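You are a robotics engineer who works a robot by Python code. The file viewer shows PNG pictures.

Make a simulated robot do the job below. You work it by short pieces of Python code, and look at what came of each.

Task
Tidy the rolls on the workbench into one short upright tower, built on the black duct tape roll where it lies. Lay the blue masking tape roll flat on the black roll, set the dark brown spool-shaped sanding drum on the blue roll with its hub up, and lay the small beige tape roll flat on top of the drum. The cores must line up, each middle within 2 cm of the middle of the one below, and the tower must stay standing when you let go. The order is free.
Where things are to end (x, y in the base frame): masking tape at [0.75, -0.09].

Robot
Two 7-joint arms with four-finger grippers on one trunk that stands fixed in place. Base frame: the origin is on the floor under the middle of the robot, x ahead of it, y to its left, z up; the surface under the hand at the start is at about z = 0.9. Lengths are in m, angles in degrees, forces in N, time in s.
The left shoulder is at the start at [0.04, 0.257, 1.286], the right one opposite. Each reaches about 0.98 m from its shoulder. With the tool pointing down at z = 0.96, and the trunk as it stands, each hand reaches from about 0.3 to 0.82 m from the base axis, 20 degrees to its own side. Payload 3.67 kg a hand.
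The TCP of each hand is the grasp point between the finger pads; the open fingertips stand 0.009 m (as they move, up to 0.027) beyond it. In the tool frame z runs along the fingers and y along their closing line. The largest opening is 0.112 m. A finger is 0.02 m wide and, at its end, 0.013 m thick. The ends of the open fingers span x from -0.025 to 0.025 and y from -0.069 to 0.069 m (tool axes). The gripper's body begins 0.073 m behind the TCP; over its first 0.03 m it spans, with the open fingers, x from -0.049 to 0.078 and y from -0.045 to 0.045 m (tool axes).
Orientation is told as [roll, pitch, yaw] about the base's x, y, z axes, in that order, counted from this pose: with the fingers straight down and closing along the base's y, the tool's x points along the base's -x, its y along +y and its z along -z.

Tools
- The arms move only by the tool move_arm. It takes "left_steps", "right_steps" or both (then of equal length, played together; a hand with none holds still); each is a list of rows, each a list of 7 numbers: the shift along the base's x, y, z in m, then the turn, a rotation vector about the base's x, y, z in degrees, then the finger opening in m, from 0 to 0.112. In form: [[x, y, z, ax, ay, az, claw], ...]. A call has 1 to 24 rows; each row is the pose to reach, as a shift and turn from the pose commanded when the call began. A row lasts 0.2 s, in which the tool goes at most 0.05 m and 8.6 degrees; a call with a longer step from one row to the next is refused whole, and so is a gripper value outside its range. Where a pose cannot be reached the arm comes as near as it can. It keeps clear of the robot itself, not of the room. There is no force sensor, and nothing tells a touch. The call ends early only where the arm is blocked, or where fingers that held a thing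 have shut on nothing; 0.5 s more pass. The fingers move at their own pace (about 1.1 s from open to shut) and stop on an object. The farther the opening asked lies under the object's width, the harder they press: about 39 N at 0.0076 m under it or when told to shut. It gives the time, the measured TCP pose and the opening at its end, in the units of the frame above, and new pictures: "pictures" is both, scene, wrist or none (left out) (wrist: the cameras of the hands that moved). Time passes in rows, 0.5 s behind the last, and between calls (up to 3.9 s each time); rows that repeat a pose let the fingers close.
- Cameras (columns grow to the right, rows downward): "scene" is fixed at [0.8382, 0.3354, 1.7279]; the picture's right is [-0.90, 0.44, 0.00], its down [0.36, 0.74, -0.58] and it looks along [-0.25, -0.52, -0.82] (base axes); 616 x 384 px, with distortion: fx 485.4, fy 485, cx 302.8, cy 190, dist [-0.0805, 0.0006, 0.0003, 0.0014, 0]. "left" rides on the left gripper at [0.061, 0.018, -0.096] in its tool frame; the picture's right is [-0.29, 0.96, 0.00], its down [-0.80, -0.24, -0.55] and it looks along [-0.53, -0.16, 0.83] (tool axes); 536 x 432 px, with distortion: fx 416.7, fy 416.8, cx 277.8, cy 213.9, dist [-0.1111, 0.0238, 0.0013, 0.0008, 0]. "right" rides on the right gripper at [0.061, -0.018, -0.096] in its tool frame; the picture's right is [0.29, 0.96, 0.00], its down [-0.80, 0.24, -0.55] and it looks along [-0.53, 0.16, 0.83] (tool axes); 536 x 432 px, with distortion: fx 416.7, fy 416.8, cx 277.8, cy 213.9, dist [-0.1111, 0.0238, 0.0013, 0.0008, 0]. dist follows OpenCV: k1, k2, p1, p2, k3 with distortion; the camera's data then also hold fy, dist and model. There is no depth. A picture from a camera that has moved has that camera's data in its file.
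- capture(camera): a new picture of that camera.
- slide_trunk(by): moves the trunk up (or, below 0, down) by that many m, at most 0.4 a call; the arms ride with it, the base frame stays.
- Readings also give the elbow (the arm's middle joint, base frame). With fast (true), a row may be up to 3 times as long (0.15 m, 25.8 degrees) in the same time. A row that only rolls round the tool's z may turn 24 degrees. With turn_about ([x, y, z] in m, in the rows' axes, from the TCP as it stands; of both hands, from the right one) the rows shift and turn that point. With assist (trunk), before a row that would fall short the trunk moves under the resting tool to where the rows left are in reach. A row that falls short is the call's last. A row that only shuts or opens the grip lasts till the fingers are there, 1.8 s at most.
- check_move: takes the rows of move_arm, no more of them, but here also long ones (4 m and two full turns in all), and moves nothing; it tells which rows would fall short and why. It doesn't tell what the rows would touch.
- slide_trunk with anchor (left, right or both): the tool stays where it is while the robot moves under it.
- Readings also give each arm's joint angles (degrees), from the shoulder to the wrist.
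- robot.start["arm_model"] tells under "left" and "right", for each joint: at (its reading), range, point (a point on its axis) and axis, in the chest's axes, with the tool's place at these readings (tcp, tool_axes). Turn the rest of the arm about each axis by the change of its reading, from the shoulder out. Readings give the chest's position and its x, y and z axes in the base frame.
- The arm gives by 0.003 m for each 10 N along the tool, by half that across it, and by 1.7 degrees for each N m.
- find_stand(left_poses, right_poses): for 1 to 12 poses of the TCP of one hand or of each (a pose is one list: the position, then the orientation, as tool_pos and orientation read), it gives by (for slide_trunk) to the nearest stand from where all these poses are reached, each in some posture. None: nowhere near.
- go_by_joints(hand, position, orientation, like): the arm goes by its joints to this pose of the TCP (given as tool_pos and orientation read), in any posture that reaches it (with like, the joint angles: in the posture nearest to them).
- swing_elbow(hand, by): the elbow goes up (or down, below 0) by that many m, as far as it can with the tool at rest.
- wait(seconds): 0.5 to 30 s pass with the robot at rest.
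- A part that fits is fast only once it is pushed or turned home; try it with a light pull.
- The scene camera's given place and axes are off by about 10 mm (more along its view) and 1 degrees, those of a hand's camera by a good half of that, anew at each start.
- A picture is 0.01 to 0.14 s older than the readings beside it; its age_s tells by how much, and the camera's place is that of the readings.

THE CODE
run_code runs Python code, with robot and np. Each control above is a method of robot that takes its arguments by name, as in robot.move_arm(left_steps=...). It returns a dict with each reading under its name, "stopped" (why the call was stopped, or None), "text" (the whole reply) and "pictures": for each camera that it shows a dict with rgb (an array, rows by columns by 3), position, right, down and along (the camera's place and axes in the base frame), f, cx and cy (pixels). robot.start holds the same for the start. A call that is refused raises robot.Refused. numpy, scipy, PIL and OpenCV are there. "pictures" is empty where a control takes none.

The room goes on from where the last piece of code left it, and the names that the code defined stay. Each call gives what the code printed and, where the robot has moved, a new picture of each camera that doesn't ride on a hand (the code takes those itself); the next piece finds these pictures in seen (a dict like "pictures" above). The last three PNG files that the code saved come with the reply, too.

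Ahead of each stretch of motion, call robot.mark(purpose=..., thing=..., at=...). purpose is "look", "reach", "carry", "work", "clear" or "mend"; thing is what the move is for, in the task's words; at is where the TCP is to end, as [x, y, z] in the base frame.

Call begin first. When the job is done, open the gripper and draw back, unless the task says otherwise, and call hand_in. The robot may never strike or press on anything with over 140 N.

Request:
begin()

```text
The code runs in /workdir/runs/start0.
clock: 0.0
left_tool_pos: [0.5052, 0.1914, 1.2147]
left_orientation: [0.0, 0.0, 0.1]
left_grip_width: 0.1118
left_joint angles: [92.4, 49.8, -71.5, 109.0, 98.4, -108.6, 60.9]
left_elbow: [0.2897, 0.5046, 1.3077]
right_tool_pos: [0.4445, -0.247, 1.1768]
right_orientation: [0.0, -0.1, -0.1]
right_grip_width: 0.1122
right_joint angles: [-25.0, 127.4, 35.6, 123.5, -59.2, 75.9, -130.8]
right_elbow: [0.1628, -0.5227, 1.4816]
trunk travel left (down, up): [-0.407, 0.107]
chest position: [0.0052, -0.0008, 1.2839]
chest axes: [[1.0, 0.0004, -0.0041], [-0.0004, 1.0, 0.0002], [0.0041, -0.0002, 1.0]]
at 0 s; pictures: scene
```

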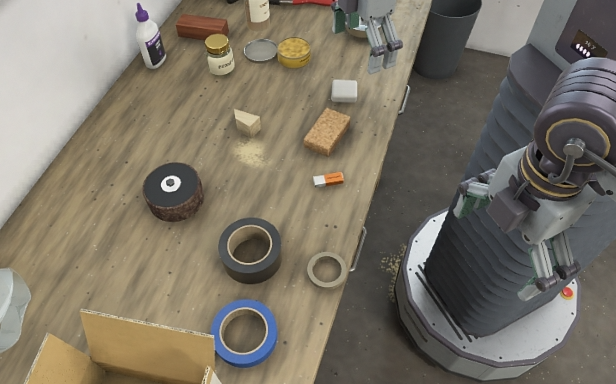

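```python
import cv2
from PIL import Image
print(robot.start.keys())
print(robot.start['text'])
P={}
for c in ['scene','left','right']:
    r=robot.capture(camera=c)
    p=r['pictures'][c]; P[c]=p
    print(c,{k:v for k,v in p.items() if k!='rgb'})
    Image.fromarray(p['rgb']).resize((p['rgb'].shape[1]*2,p['rgb'].shape[0]*2),Image.LANCZOS).save(f'{c}0.png')
print(robot.start['arm_model'])
```

```text
dict_keys(['stopped', 'text', 'clock', 'left_tool_pos', 'left_orientation', 'left_grip_width', 'left_joint angles', 'left_elbow', 'right_tool_pos', 'right_orientation', 'right_grip_width', 'right_joint angles', 'right_elbow', 'trunk travel left (down, up)', 'chest position', 'chest axes', 'pictures', 'arm_model'])
clock: 0.0
left_tool_pos: [0.5052, 0.1914, 1.2147]
left_orientation: [0.0, 0.0, 0.1]
left_grip_width: 0.1118
left_joint angles: [92.4, 49.8, -71.5, 109.0, 98.4, -108.6, 60.9]
left_elbow: [0.2897, 0.5046, 1.3077]
right_tool_pos: [0.4445, -0.247, 1.1768]
right_orientation: [0.0, -0.1, -0.1]
right_grip_width: 0.1122
right_joint angles: [-25.0, 127.4, 35.6, 123.5, -59.2, 75.9, -130.8]
right_elbow: [0.1628, -0.5227, 1.4816]
trunk travel left (down, up): [-0.407, 0.107]
chest position: [0.0052, -0.0008, 1.2839]
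chest axes: [[1.0, 0.0004, -0.0041], [-0.0004, 1.0, 0.0002], [0.0041, -0.0002, 1.0]]
scene {'position': array([0.8382, 0.3354, 1.7279]), 'right': array([-0.9003,  0.4352,  0.    ]), 'down': array([ 0.3557,  0.7358, -0.5762]), 'along': array([-0.2508, -0.5188, -0.8173]), 'f': 485.4, 'cx': 302.8, 'cy': 190.0, 'fy': 485.0, 'dist': array([-0.0805,  0.0006,  0.0003,  0.0014,  0.    ]), 'model': 'radial', 'age_s': 0.032}
left {'position': array([0.4456, 0.21  , 1.3102]), 'right': array([0.2843, 0.9587, 0.    ]), 'down': array([ 0.7991, -0.237 ,  0.5525]), 'along': array([ 0.5298, -0.1571, -0.8334]), 'f': 416.7, 'cx': 277.8, 'cy': 213.9, 'fy': 416.8, 'dist': array([-0.1111,  0.0238,  0.0013,  0.0008,  0.    ]), 'model': 'radial', 'age_s': 0.045}
right {'position': array([ 0.3829, -0.2646,  1.2738]), 'right': array([-2.877e-01,  9.578e-01, -7.000e-04]), 'down': array([0.7971, 0.2398, 0.5542]), 'along': array([ 0.531 ,  0.1588, -0.8324]), 'f': 416.7, 'cx': 277.8, 'cy': 213.9, 'fy': 416.8, 'dist': array([-0.1111,  0.0238,  0.0013,  0.0008,  0.    ]), 'model': 'radial', 'age_s': 0.023}
{'left': {'at': [92.44, 49.76, -71.5, 108.98, 98.38, -108.56, 60.94], 'range': [[-66.0, 170.0], [-23.0, 147.0], [-147.0, 147.0], [2.0, 144.0], [-164.0, 164.0], [-115.0, 115.0], [-172.0, 172.0]], 'point': [[0.0347, 0.1813, 0.001], [0.0347, 0.2568, 0.001], [0.1028, 0.3373, 0.0042], [0.2844, 0.5053, 0.0229], [0.3704, 0.4164, 0.0687], [0.4953, 0.1916, 0.1562], [0.4957, 0.1915, 0.1012]], 'axis': [[0.0, -1.0, 0.0002], [-0.0466, 0.0002, 0.9989], [-0.6453, -0.7633, -0.03], [0.2862, -0.2052, -0.9359], [-0.4599, 0.8275, -0.3221], [-0.8733, -0.4871, -0.0046], [-0.0059, 0.0012, 1.0]], 'slides': [False, False, False, False, False, False, False], 'tcp': [0.4967, 0.1913, -0.0653], 'tool_axes': [[-1.0, -0.0016, -0.0059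], [-0.0016, 1.0, -0.0012], [0.0059, -0.0012, -1.0]]}, 'right': {'at': [-24.97, 127.44, 35.59, 123.51, -59.18, 75.86, -130.83], 'range': [[-66.0, 170.0], [-23.0, 147.0], [-147.0, 147.0], [2.0, 144.0], [-164.0, 164.0], [-115.0, 115.0], [-172.0, 172.0]], 'point': [[0.0347, -0.1808, 0.0011], [0.0347, -0.2563, 0.0011], [0.0615, -0.34, 0.0593], [0.1543, -0.5239, 0.1978], [0.2592, -0.4452, 0.1836], [0.4321, -0.246, 0.1187], [0.4326, -0.246, 0.0637]], 'axis': [[0.0, -1.0, 0.0002], [-0.9082, 0.0001, 0.4185], [0.2544, -0.7939, 0.5523], [-0.2584, 0.4945, 0.8299], [0.6366, 0.7333, -0.2387], [-0.7564, 0.6541, -0.0079], [0.0097, -0.0009, -1.0]], 'slides': [False, False, False, False, False, False, False], 'tcp': [0.4343, -0.2462, -0.1028], 'tool_axes': [[-1.0, 0.0003, -0.0097], [0.0003, 1.0, -0.0009], [0.0097, -0.0009, -1.0]]}}
at 0 s; pictures: scene0.png, left0.png, right0.png
```

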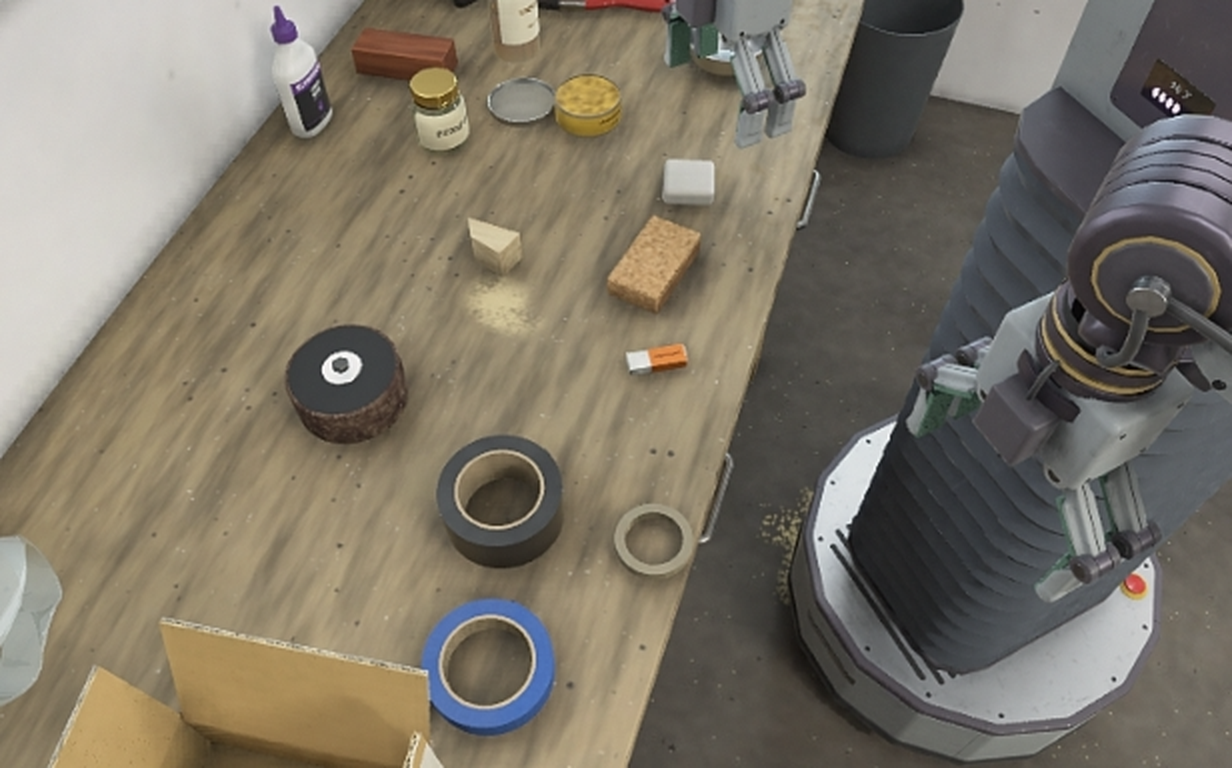

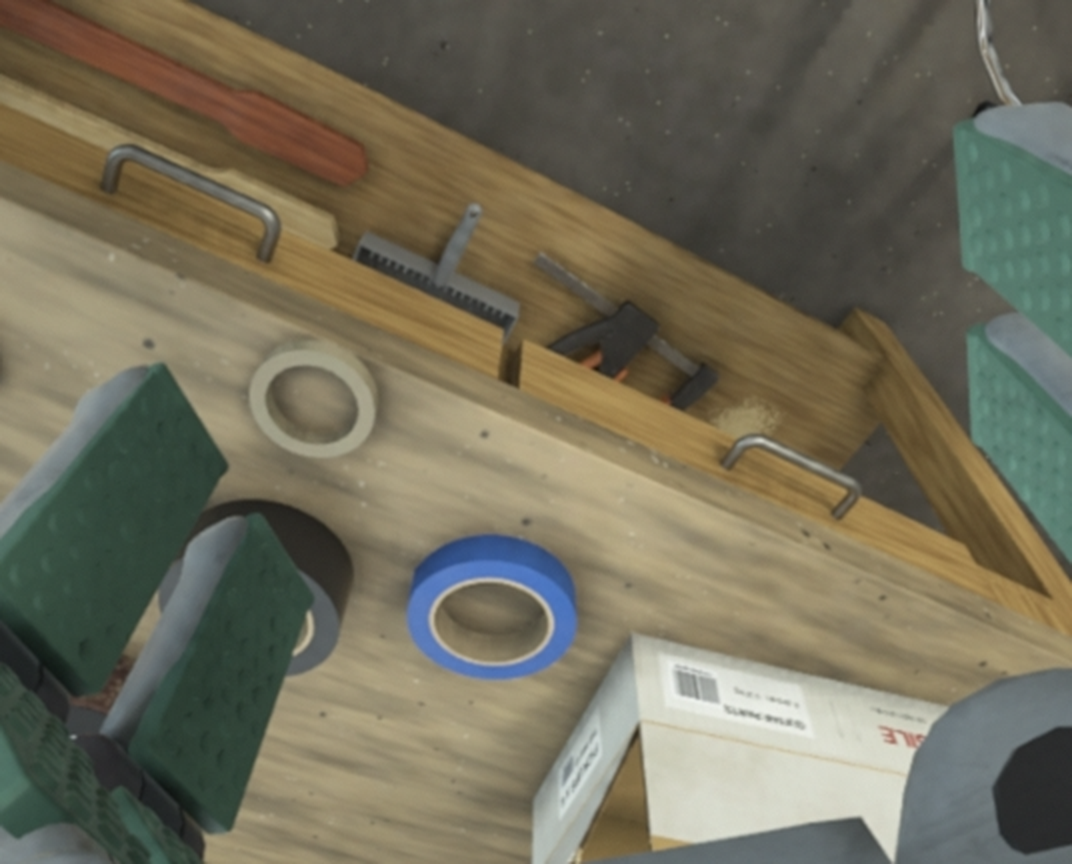

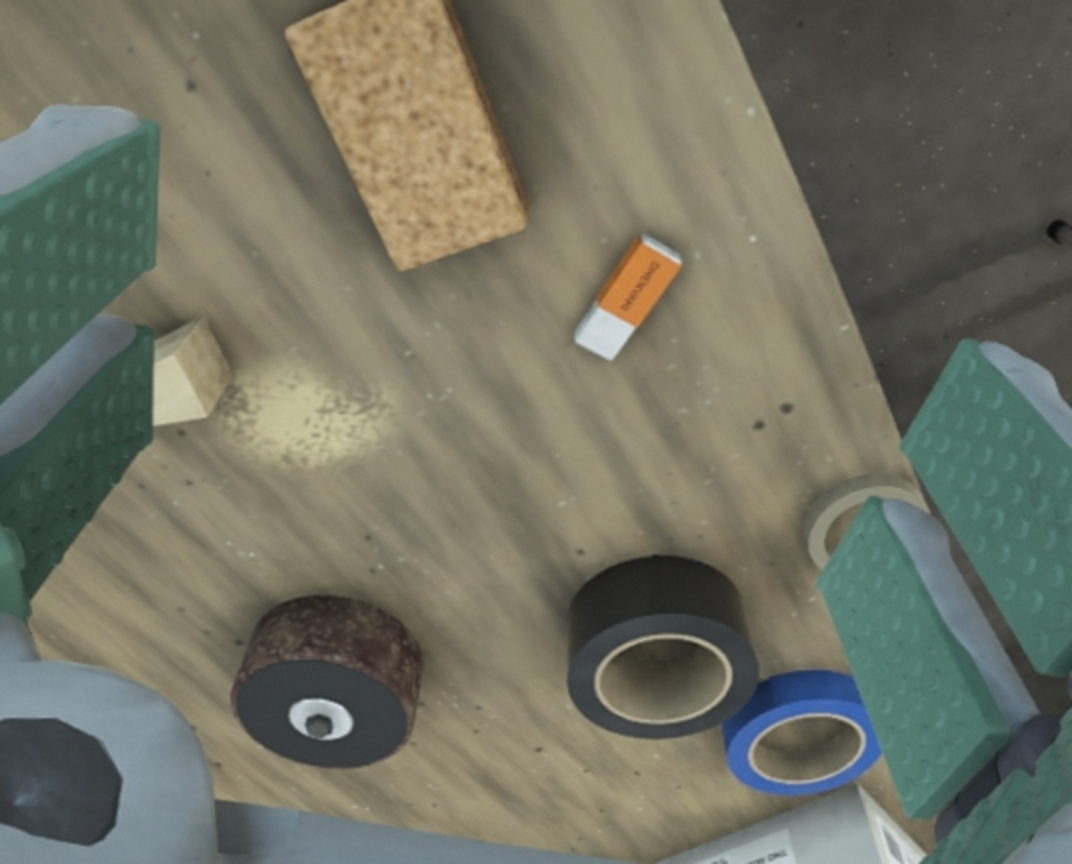

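```python
def Kof(p): return np.array([[p['f'],0,p['cx']],[0,p.get('fy',p['f']),p['cy']],[0,0,1.]])
def Rof(p): return np.array([p['right'],p['down'],p['along']],float)
def proj(p,X):
    X=np.atleast_2d(np.array(X,float)); c=(X-p['position'])@Rof(p).T
    x=c[:,0]/c[:,2]; y=c[:,1]/c[:,2]; k1,k2,p1,p2,k3=p['dist']; r2=x*x+y*y
    d=1+k1*r2+k2*r2*r2+k3*r2**3
    xd=x*d+2*p1*x*y+p2*(r2+2*x*x); yd=y*d+p1*(r2+2*y*y)+2*p2*x*y
    return np.c_[xd*p['f']+p['cx'],yd*p['fy']+p['cy']]
def ray(p,uv):
    uv=np.atleast_2d(np.array(uv,float))
    n=cv2.undistortPointsIter(uv.reshape(-1,1,2),Kof(p),np.array(p['dist']),None,None,(3,50,1e-9)).reshape(-1,2)
    d=np.c_[n,np.ones(len(n))]@Rof(p); return d/np.linalg.norm(d,axis=1)[:,None]
def onz(p,uv,z):
    d=ray(p,uv); t=(z-p['position'][2])/d[:,2]; return p['position']+d*t[:,None]
def tri(obs):
    A=np.zeros((3,3));b=np.zeros(3);L=[]
    for p,uv in obs:
        d=ray(p,uv)[0];M=np.eye(3)-np.outer(d,d);A+=M;b+=M@p['position'];L.append((M,p['position']))
    X=np.linalg.solve(A,b); return X.round(4),[round(float(np.linalg.norm(M@(X-o))),4) for M,o in L]
h=lambda u,v:((u-.5)/2,(v-.5)/2)
S,L,R=P['scene'],P['left'],P['right']
print('black',tri([(S,h(499,489)),(R,h(664,678))]))
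print('blue',tri([(S,h(488,661)),(R,h(807,748)),(L,h(492,621))]))
print('blue RL',tri([(R,h(807,748)),(L,h(492,621))]))
print('drum',tri([(S,h(342,367)),(R,h(321,719))]))
print('beige',tri([(S,h(653,538)),(L,h(312,402))]))
print('spot',tri([(S,h(671,453)),(R,h(786,408)),(L,h(149,343))]))
print('spot2',tri([(S,h(654,451)),(R,h(758,425))]))
def crop(p,box,s,name):
    im=Image.fromarray(p['rgb']).crop(box); im=im.resize((im.width*s,im.height*s),Image.BICUBIC); im.save(name)
crop(S,(130,150,370,384),5,'a.png')
crop(R,(100,220,470,410),4,'b.png')
crop(L,(60,150,330,350),5,'c.png')
```

```text
black (array([ 0.74  , -0.0914,  0.9508]), [0.0001, 0.0001])
blue (array([0.8128, 0.0496, 0.929 ]), [0.0057, 0.0052, 0.0089])
blue RL (array([0.824 , 0.0531, 0.9199]), [0.004, 0.004])
drum (array([ 0.8294, -0.2808,  0.9584]), [0.0003, 0.0003])
beige (array([0.6328, 0.0111, 0.9319]), [0.0056, 0.0056])
spot (array([ 0.5745, -0.0765,  0.904 ]), [0.0086, 0.0048, 0.011])
spot2 (array([ 0.5824, -0.0908,  0.9062]), [0.0025, 0.0025])
at 0 s; pictures: a.png, b.png, c.png
```

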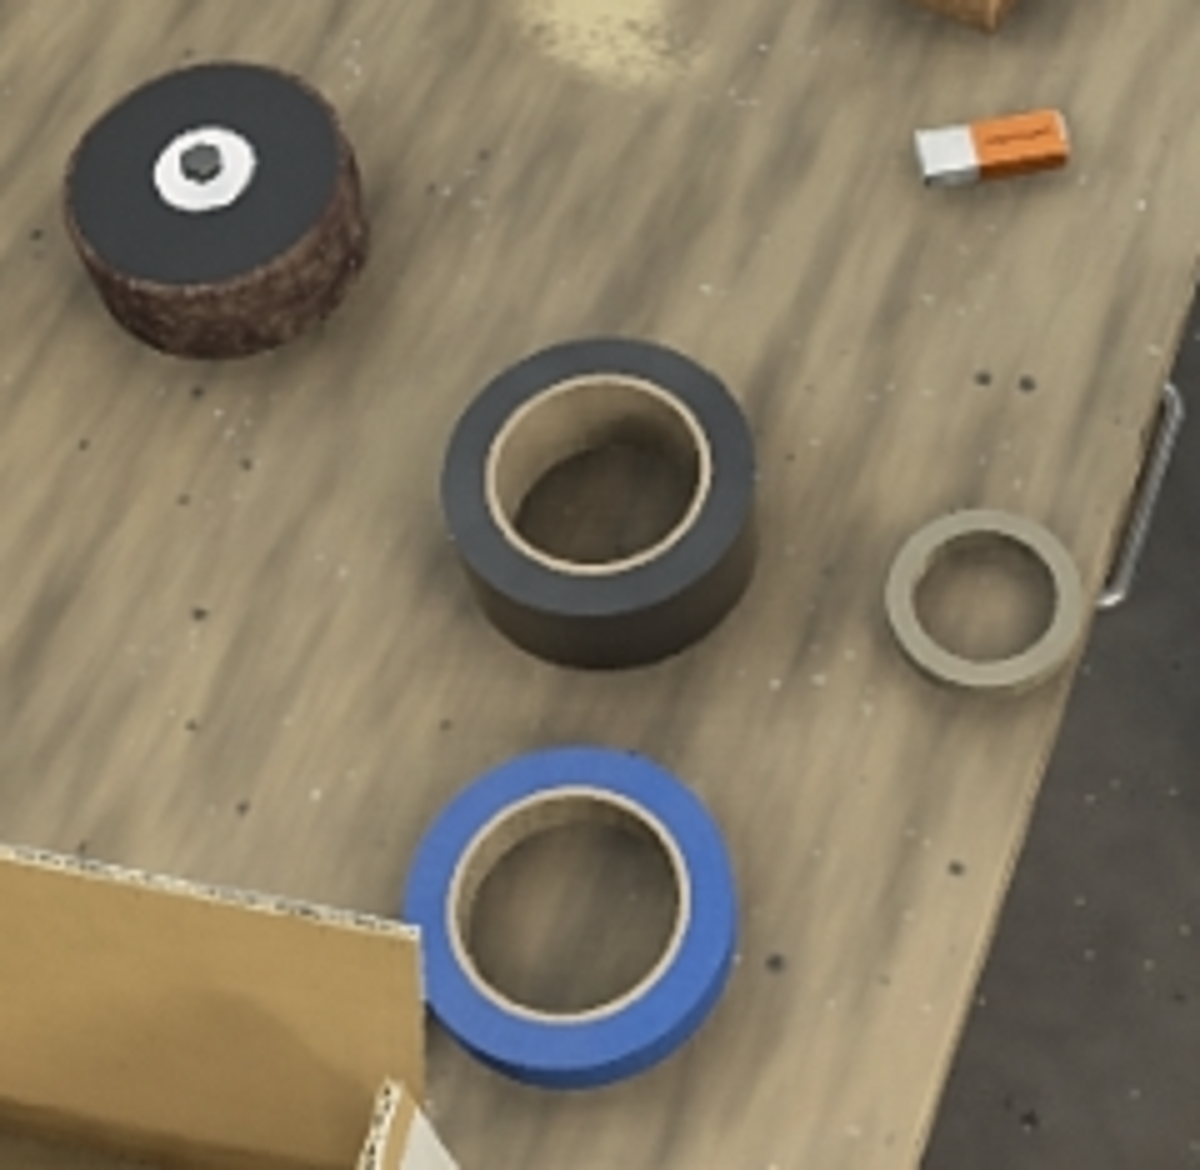

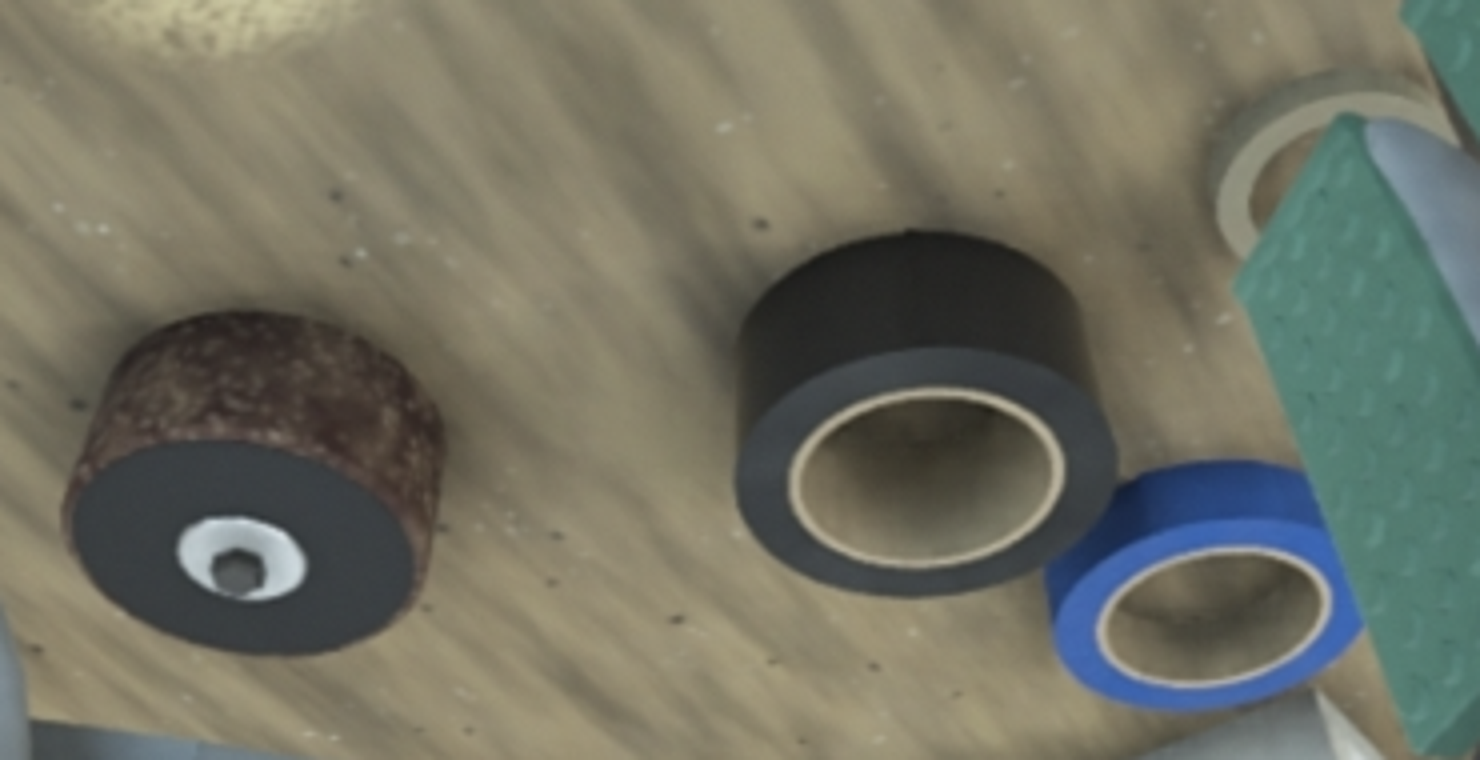

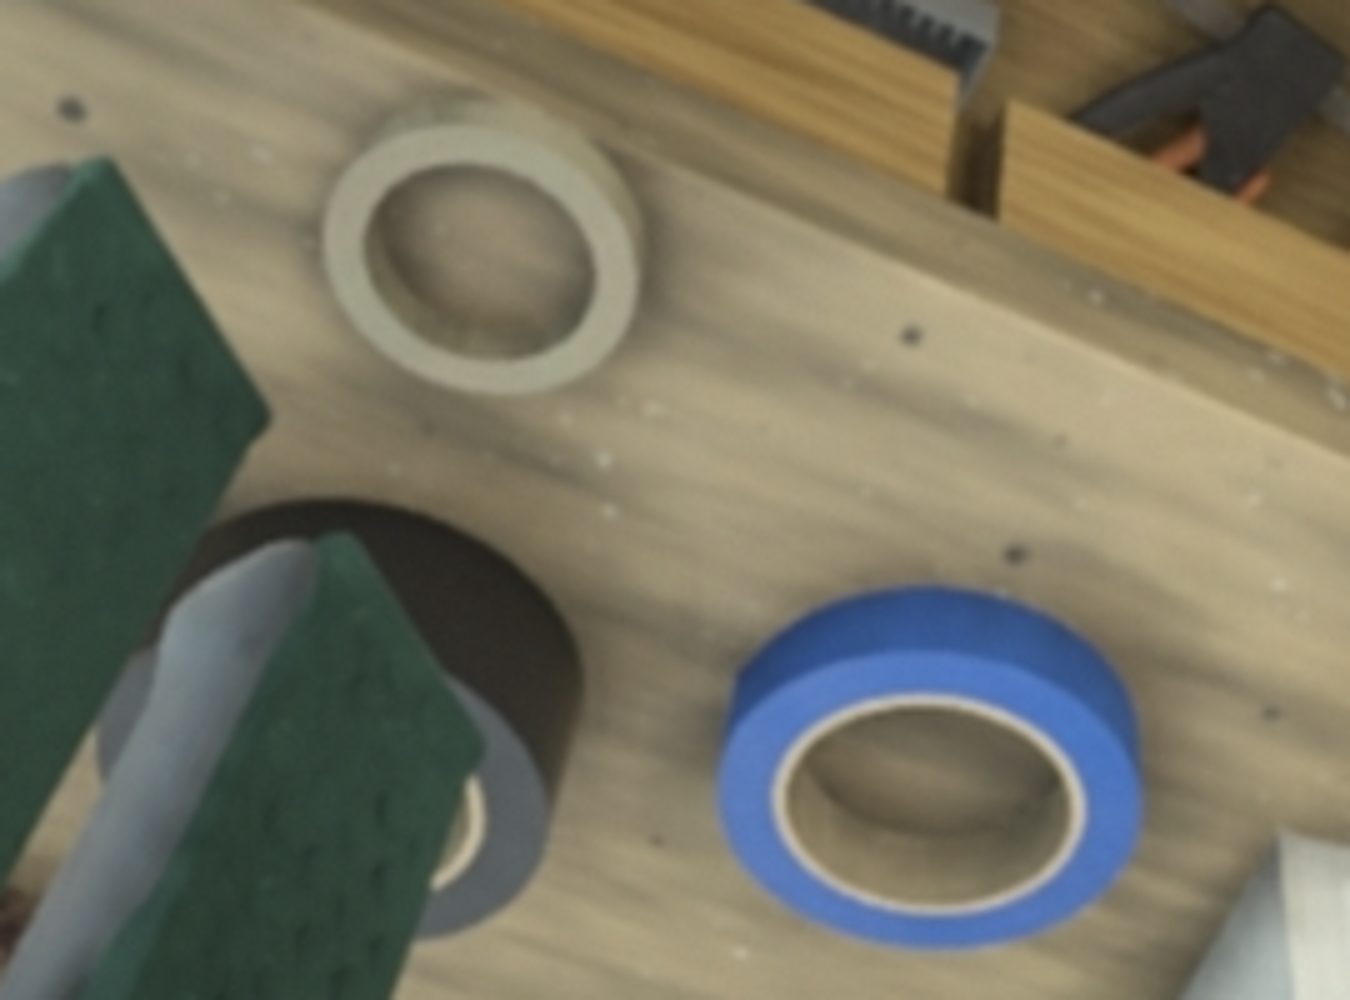

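```python
from scipy.optimize import least_squares
from scipy.spatial.transform import Rotation as Rot
from scipy.ndimage import map_coordinates, gaussian_filter
def cc(pts,x0,y0,s): a=np.array(pts,float); return (a+.5)/s-.5+[x0,y0]
cS=lambda p:cc(p,130,150,5); cR=lambda p:cc(p,100,220,4); cL=lambda p:cc(p,60,150,5)
def fitc(p,uv,z):
    X=onz(p,uv,z)[:,:2]
    A=np.c_[2*X,np.ones(len(X))]; s=np.linalg.lstsq(A,(X**2).sum(1),rcond=None)[0]
    c=np.r_[s[:2],np.sqrt(s[2]+s[0]**2+s[1]**2)]
    return least_squares(lambda c:np.linalg.norm(X-c[:2],axis=1)-c[2],c,loss='soft_l1',f_scale=0.0004).x
def circ(c,z,a=None):
    if a is None: a=np.linspace(0,2*np.pi,90)
    return np.c_[c[0]+c[2]*np.cos(a),c[1]+c[2]*np.sin(a),np.full(len(a),z)]
man={
('S','black','top'):cS([(441,490),(600,336),(756,465),(590,616),(500,592),(710,565),(480,388),(715,378)]),
('S','black','core'):cS([(490,480),(600,378),(707,468),(592,571)]),
('S','black','bot'):cS([(600,668),(520,645),(700,632)]),
('S','blue','top'):cS([(405,905),(580,744),(737,905),(565,1071),(680,1026),(460,790)]),
('S','blue','core'):cS([(453,910),(575,790),(686,900),(565,1019)]),
('S','blue','bot'):cS([(570,1091),(650,1070),(500,1076)]),
('S','beige','top'):cS([(885,595),(980,509),(1084,600),(985,688)]),
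('S','beige','in'):cS([(914,597),(982,532),(1057,598),(985,662)]),
('S','drum','top'):cS([(66,195),(222,60),(343,152),(185,289)]),
('S','drum','hub'):cS([(154,175),(212,126),(256,162),(198,211)]),
('S','drum','bot'):cS([(210,359),(300,332),(150,344),(355,277)]),
('R','black','top'):cR([(735,485),(930,347),(1118,468),(915,598)]),
('R','black','core'):cR([(794,482),(930,392),(1059,470),(925,564)]),
('R','black','bot'):cR([(920,230),(820,254),(1030,257)]),
('R','blue','top'):cR([(1056,635),(1230,518),(1190,712),(1310,680),(1110,558)]),
('R','blue','core'):cR([(1102,630),(1230,550),(1328,602),(1195,685)]),
('R','blue','bot'):cR([(1230,460),(1150,472),(1295,469)]),
('R','drum','top'):cR([(63,520),(220,434),(423,566),(275,658)]),
('R','drum','hub'):cR([(178,552),(235,517),(307,566),(255,601)]),
('R','drum','bot'):cR([(250,310),(160,335),(360,340),(420,390)]),
('R','beige','top'):cR([(1217,205),(1260,135),(1360,92),(1420,102)]),
('R','beige','in'):cR([(1250,205),(1275,160),(1320,130)]),
('R','beige','bot'):cR([(1350,68),(1270,90)]),
('L','blue','top'):cL([(718,795),(930,650),(1144,810),(930,951)]),
('L','blue','core'):cL([(779,797),(930,699),(1079,808),(930,909)]),
('L','blue','bot'):cL([(930,585),(810,612),(1060,620)]),
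('L','beige','top'):cL([(323,240),(460,123),(639,275),(500,395)]),
('L','beige','in'):cL([(364,245),(465,164),(596,272),(495,361)]),
('L','beige','bot'):cL([(490,99),(590,142)]),
('L','black','top'):cL([(548,820),(500,720),(430,939),(510,903),(97,735)]),
('L','black','core'):cL([(478,820),(460,865),(474,785)]),
('L','black','bot'):cL([(330,498),(450,523),(540,590),(240,515)]),
}
pts={
'spot':{'S':cS([(1026,384)]),'R':np.array([h(786,408)]),'L':cL([(71,108)])},
'spot2':{'S':cS([(983,378)]),'R':np.array([h(758,425)])},
'spot3':{'S':cS([(956,868)]),'L':cL([(910,335)])},
'spot4':{'S':cS([(775,963)]),'L':cL([(1016,553)])},
'spot5':{'S':cS([(819,680)]),'L':cL([(603,459)]),'R':cR([(1224,318)])},
'spot6':{'S':cS([(775,684)]),'L':cL([(609,510)]),'R':cR([(1188,349)])},
'spot7':{'S':cS([(199,614)]),'R':cR([(677,619)])},
'spot8':{'S':cS([(246,464)]),'R':cR([(556,535)])},
'spot9':{'S':cS([(484,155)]),'R':cR([(336,194)])},
'spot10':{'S':cS([(37,234)]),'R':cR([(36,650)])},
}
for k,o in pts.items(): print(k,tri([({'S':S,'L':L,'R':R}[c],uv) for c,uv in o.items()]))
zt={'black':.95,'blue':.925,'beige':.918,'drum':.952}
for k,uv in man.items():
    if len(uv)>=4 and k[2]!='bot': print(k,fitc({'S':S,'L':L,'R':R}[k[0]],uv,zt[k[1]]).round(4))
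```

```text
spot (array([ 0.5747, -0.0768,  0.9037]), [0.0081, 0.0045, 0.0105])
spot2 (array([ 0.5829, -0.0911,  0.9061]), [0.002, 0.002])
spot3 (array([0.6849, 0.0927, 0.9223]), [0.004, 0.004])
spot4 (array([0.7541, 0.0954, 0.9201]), [0.0043, 0.0043])
spot5 (array([0.6999, 0.0016, 0.9046]), [0.0065, 0.0096, 0.0052])
spot6 (array([ 0.7151, -0.0035,  0.905 ]), [0.0065, 0.0095, 0.0051])
spot7 (array([ 0.8921, -0.1259,  0.9046]), [0.0002, 0.0002])
spot8 (array([ 0.8565, -0.1795,  0.9052]), [0.0, 0.0])
spot9 (array([ 0.7207, -0.2777,  0.9073]), [0.0005, 0.0005])
spot10 (array([ 0.9076, -0.3254,  0.9364]), [0.0229, 0.0229])
('S', 'black', 'top') [ 0.7401 -0.093   0.0578]
('S', 'black', 'core') [ 0.7397 -0.0924  0.0398]
('S', 'blue', 'top') [0.8083 0.0434 0.0569]
('S', 'blue', 'core') [0.8086 0.0432 0.0397]
('S', 'beige', 'top') [ 6.277e-01 -2.000e-04  3.640e-02]
('S', 'beige', 'in') [ 6.273e-01 -2.000e-04  2.630e-02]
('S', 'drum', 'top') [ 0.8302 -0.2854  0.0557]
('S', 'drum', 'hub') [ 0.8297 -0.2866  0.0206]
('R', 'black', 'top') [ 0.743  -0.0907  0.0568]
('R', 'black', 'core') [ 0.7434 -0.0905  0.0392]
('R', 'blue', 'top') [0.8133 0.0486 0.0566]
('R', 'blue', 'core') [0.8134 0.0477 0.0395]
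('R', 'drum', 'top') [ 0.8354 -0.281   0.0557]
('R', 'drum', 'hub') [ 0.8389 -0.2808  0.0206]
('R', 'beige', 'top') [ 0.6292 -0.0026  0.0365]
('L', 'blue', 'top') [0.8271 0.0527 0.0567]
('L', 'blue', 'core') [0.8264 0.0524 0.0398]
('L', 'beige', 'top') [0.6413 0.0093 0.0358]
('L', 'beige', 'in') [0.6415 0.0091 0.0261]
('L', 'black', 'top') [ 0.756  -0.0829  0.0569]
at 0 s; pictures: none, as the robot has not moved
```

```python
pts.pop('spot10',None)
views={'S':(S,'scene'),'L':(L,'left'),'R':(R,'right')}
def adj(p,e):
    Rm=Rof(p); q=dict(p); q['position']=p['position']+e[:3]@Rm
    Rn=Rot.from_rotvec(e[3:]).as_matrix().T@Rm
    q['right'],q['down'],q['along']=Rn; return q
par={'zt':[.9],'scene':[0]*6,'left':[0]*6,'right':[0]*6,
 'black':[.745,-.09,.05,.057,.04],'blue':[.815,.048,.025,.057,.04],'beige':[.63,0,.018,.036,.026],'drum':[.835,-.28,.05,.055,.02]}
for k in pts: par[k]=list(onz(S,pts[k]['S'],.9)[0,:2])
def BA(par,extra=None):
    keys=list(par); sz=np.cumsum([0]+[len(par[k]) for k in keys])
    un=lambda x:{k:x[sz[i]:sz[i+1]] for i,k in enumerate(keys)}
    def res(x):
        q=un(x); r=[]
        C={v:adj(p,q[c]) for v,(p,c) in views.items()}
        for (v,o,w),uv in man.items():
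            c=q[o]; z=q['zt'][0]+(0 if w=='bot' else c[2])+(0.002 if w=='hub' else 0)
            rad=c[3] if w in('top','bot') else c[4]
            X=onz(C[v],uv,z); d=X[:,:2]-c[:2]; n=np.linalg.norm(d,axis=1)
            dist=np.linalg.norm(X-C[v]['position'],axis=1)
            r+=list((n-rad)/(dist/450*0.5)/max(1,np.sqrt(len(uv)/12)))
        for k,o in pts.items():
            for v,uv in o.items(): r+=list((proj(C[v],[*q[k],q['zt'][0]])-uv).ravel()/0.5)
        for c,s in(('scene',1),('left',.6),('right',.6)):
            r+=list(q[c][:3]/(0.007*s))+list(q[c][3:]/np.radians(.7*s))
        r.append((q['zt'][0]-.9)/.005)
        r+=list((q['black'][:2]-[.75,-.09])/.006)
        if extra: r+=list(extra(q,C))
        return np.array(r)
    s=least_squares(res,np.concatenate([par[k] for k in keys]),x_scale=.01,loss='soft_l1',f_scale=2)
    cov=np.linalg.inv(s.jac.T@s.jac); return un(s.x),un(np.sqrt(np.diag(cov))),s
np.set_printoptions(suppress=True,precision=4,linewidth=160)
Q,E,s=BA(par)
print(s.cost,len(s.fun))
for k in Q:
    if 'spot' not in k: print(k,Q[k],E[k])
C={v:adj(p,Q[c]) for v,(p,c) in views.items()}
# box
print('box base corner',onz(C['L'],h(634,634),Q['zt'][0]),onz(C['R'],h(859,786),Q['zt'][0]))
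crop(S,(0,260,300,384),5,'a.png'); crop(L,(230,290,536,432),5,'b.png'); crop(R,(300,360,536,432),5,'c.png')
```

```text
26.341420523273044 188
zt [0.8992] [0.0035]
scene [ 0.0008  0.004  -0.0015 -0.004  -0.01   -0.0002] [0.0045 0.0047 0.0052 0.0046 0.0048 0.0044]
left [-0.0033 -0.0016 -0.0023  0.0068 -0.0071 -0.    ] [0.0033 0.003  0.0029 0.0038 0.0051 0.0041]
right [-0.0001  0.0025  0.0017  0.     -0.0022  0.0036] [0.0032 0.0031 0.0029 0.0024 0.0037 0.0039]
black [ 0.7503 -0.0899  0.0477  0.0573  0.0398] [0.0032 0.003  0.0005 0.0004 0.0004]
blue [0.8188 0.0476 0.025  0.0565 0.0396] [0.0035 0.003  0.0004 0.0004 0.0003]
beige [0.6372 0.0011 0.0124 0.0364 0.0264] [0.0029 0.0028 0.0004 0.0003 0.0003]
drum [ 0.8422 -0.2821  0.0502  0.0559  0.0206] [0.0038 0.0036 0.0006 0.0005 0.0003]
box base corner [[0.8817 0.1305 0.8992]] [[0.8829 0.1328 0.8992]]
at 0 s; pictures: a.png, b.png, c.png
```

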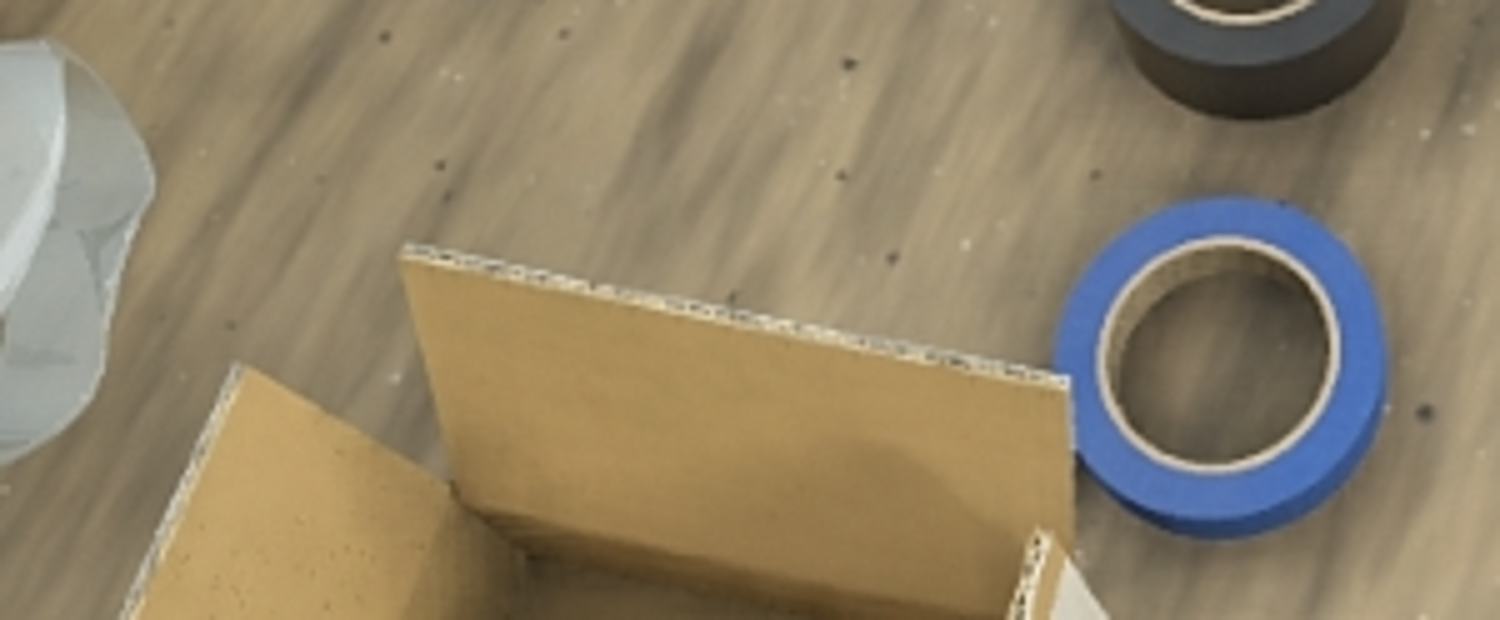

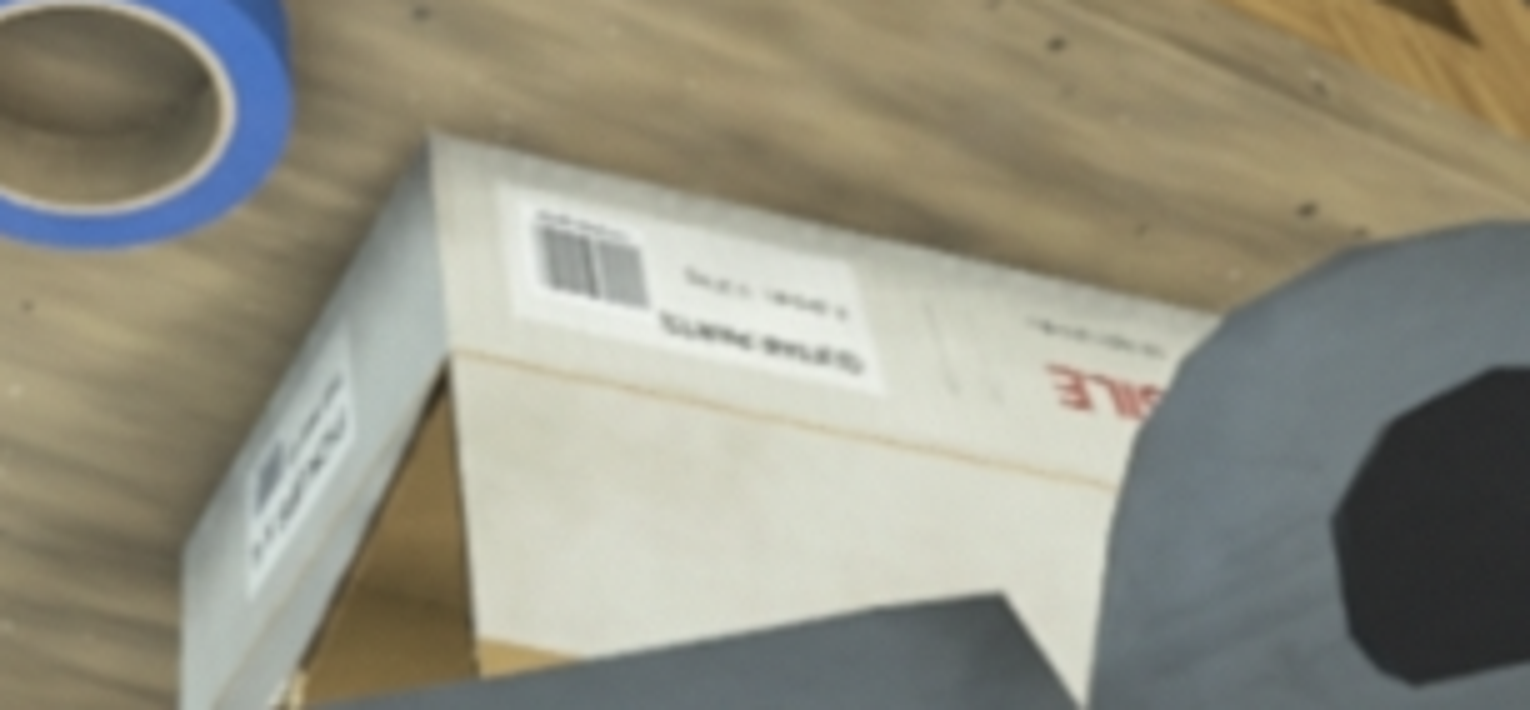

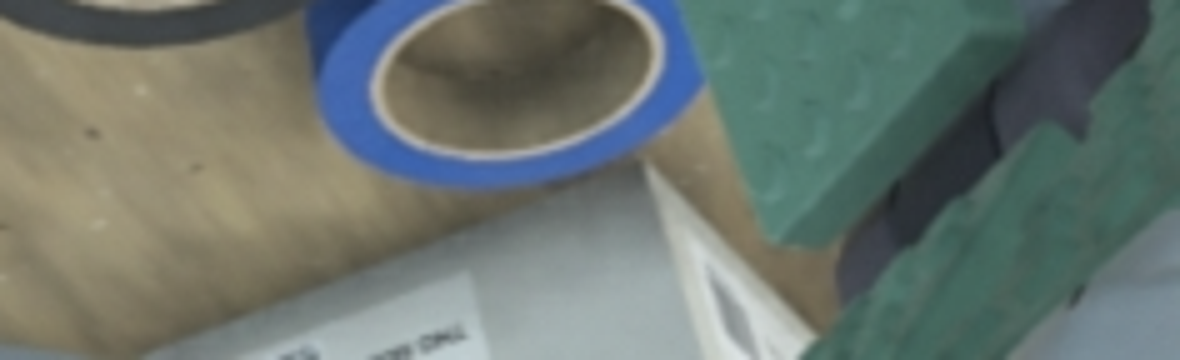

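```python
R0=np.diag([-1.,1,-1])
def toolR(o): return Rot.from_euler('xyz',o,degrees=True).as_matrix()@R0
st=robot.start
def draw(p,box,s,name,curves=(),dots=()):
    im=Image.fromarray(p['rgb']).crop(box); im=np.array(im.resize((im.width*s,im.height*s),Image.BICUBIC))
    f=lambda X:((proj(p,X)-box[:2]+.5)*s-.5)
    for X in curves: cv2.polylines(im,[np.round(f(X)*16).astype(np.int32)],False,(255,40,40),1,cv2.LINE_AA,4)
    for X in dots:
        for u in f(X): cv2.circle(im,tuple(int(round(a)) for a in u),3,(255,0,255),-1)
    Image.fromarray(im).save(name)
tips=np.array([[x,y,.009] for y in(-.056,.056) for x in(-.025,-.005,.005,.025)])
for hnd,v in(('left','L'),('right','R')):
    T=toolR(st[hnd+'_orientation']); t=np.array(st[hnd+'_tool_pos'])
    draw(views[v][0],(0,0,536,432),3,hnd+'.png',dots=[tips@T.T+t])
    print((proj(views[v][0],tips@T.T+t)+.5)*3-.5)
print('flap',tri([(C['S'],cc([(1038,533)],0,260,5)),(C['L'],cc([(480,645)],230,290,5))]))
for z in(1.0,1.03,1.06): print(onz(C['S'],cc([(1068,378),(403,248)],0,260,5),z))
```

```text
[[ 428.6296  879.4951]
 [ 344.756   750.3505]
 [ 298.5857  678.0199]
 [ 197.1132  515.8348]
 [1415.476   651.943 ]
 [1407.3836  483.9274]
 [1401.7945  388.5018]
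 [1386.4141  171.3764]]
[[ 247.9902  652.8216]
 [ 255.9984  488.3814]
 [ 261.5323  395.1715]
 [ 276.7619  183.4941]
 [1219.725   879.9181]
 [1301.6614  752.8623]
 [1346.7911  681.7699]
 [1446.0827  522.4856]]
flap (array([0.8861, 0.1251, 1.0529]), [0.0043, 0.0043])
[[ 0.8658  0.0629  1.    ]
 [ 1.0468 -0.0668  1.    ]]
[[ 0.8647  0.0743  1.03  ]
 [ 1.0382 -0.0501  1.03  ]]
[[ 0.8636  0.0857  1.06  ]
 [ 1.0296 -0.0333  1.06  ]]
at 0 s; pictures: left.png, right.png
```

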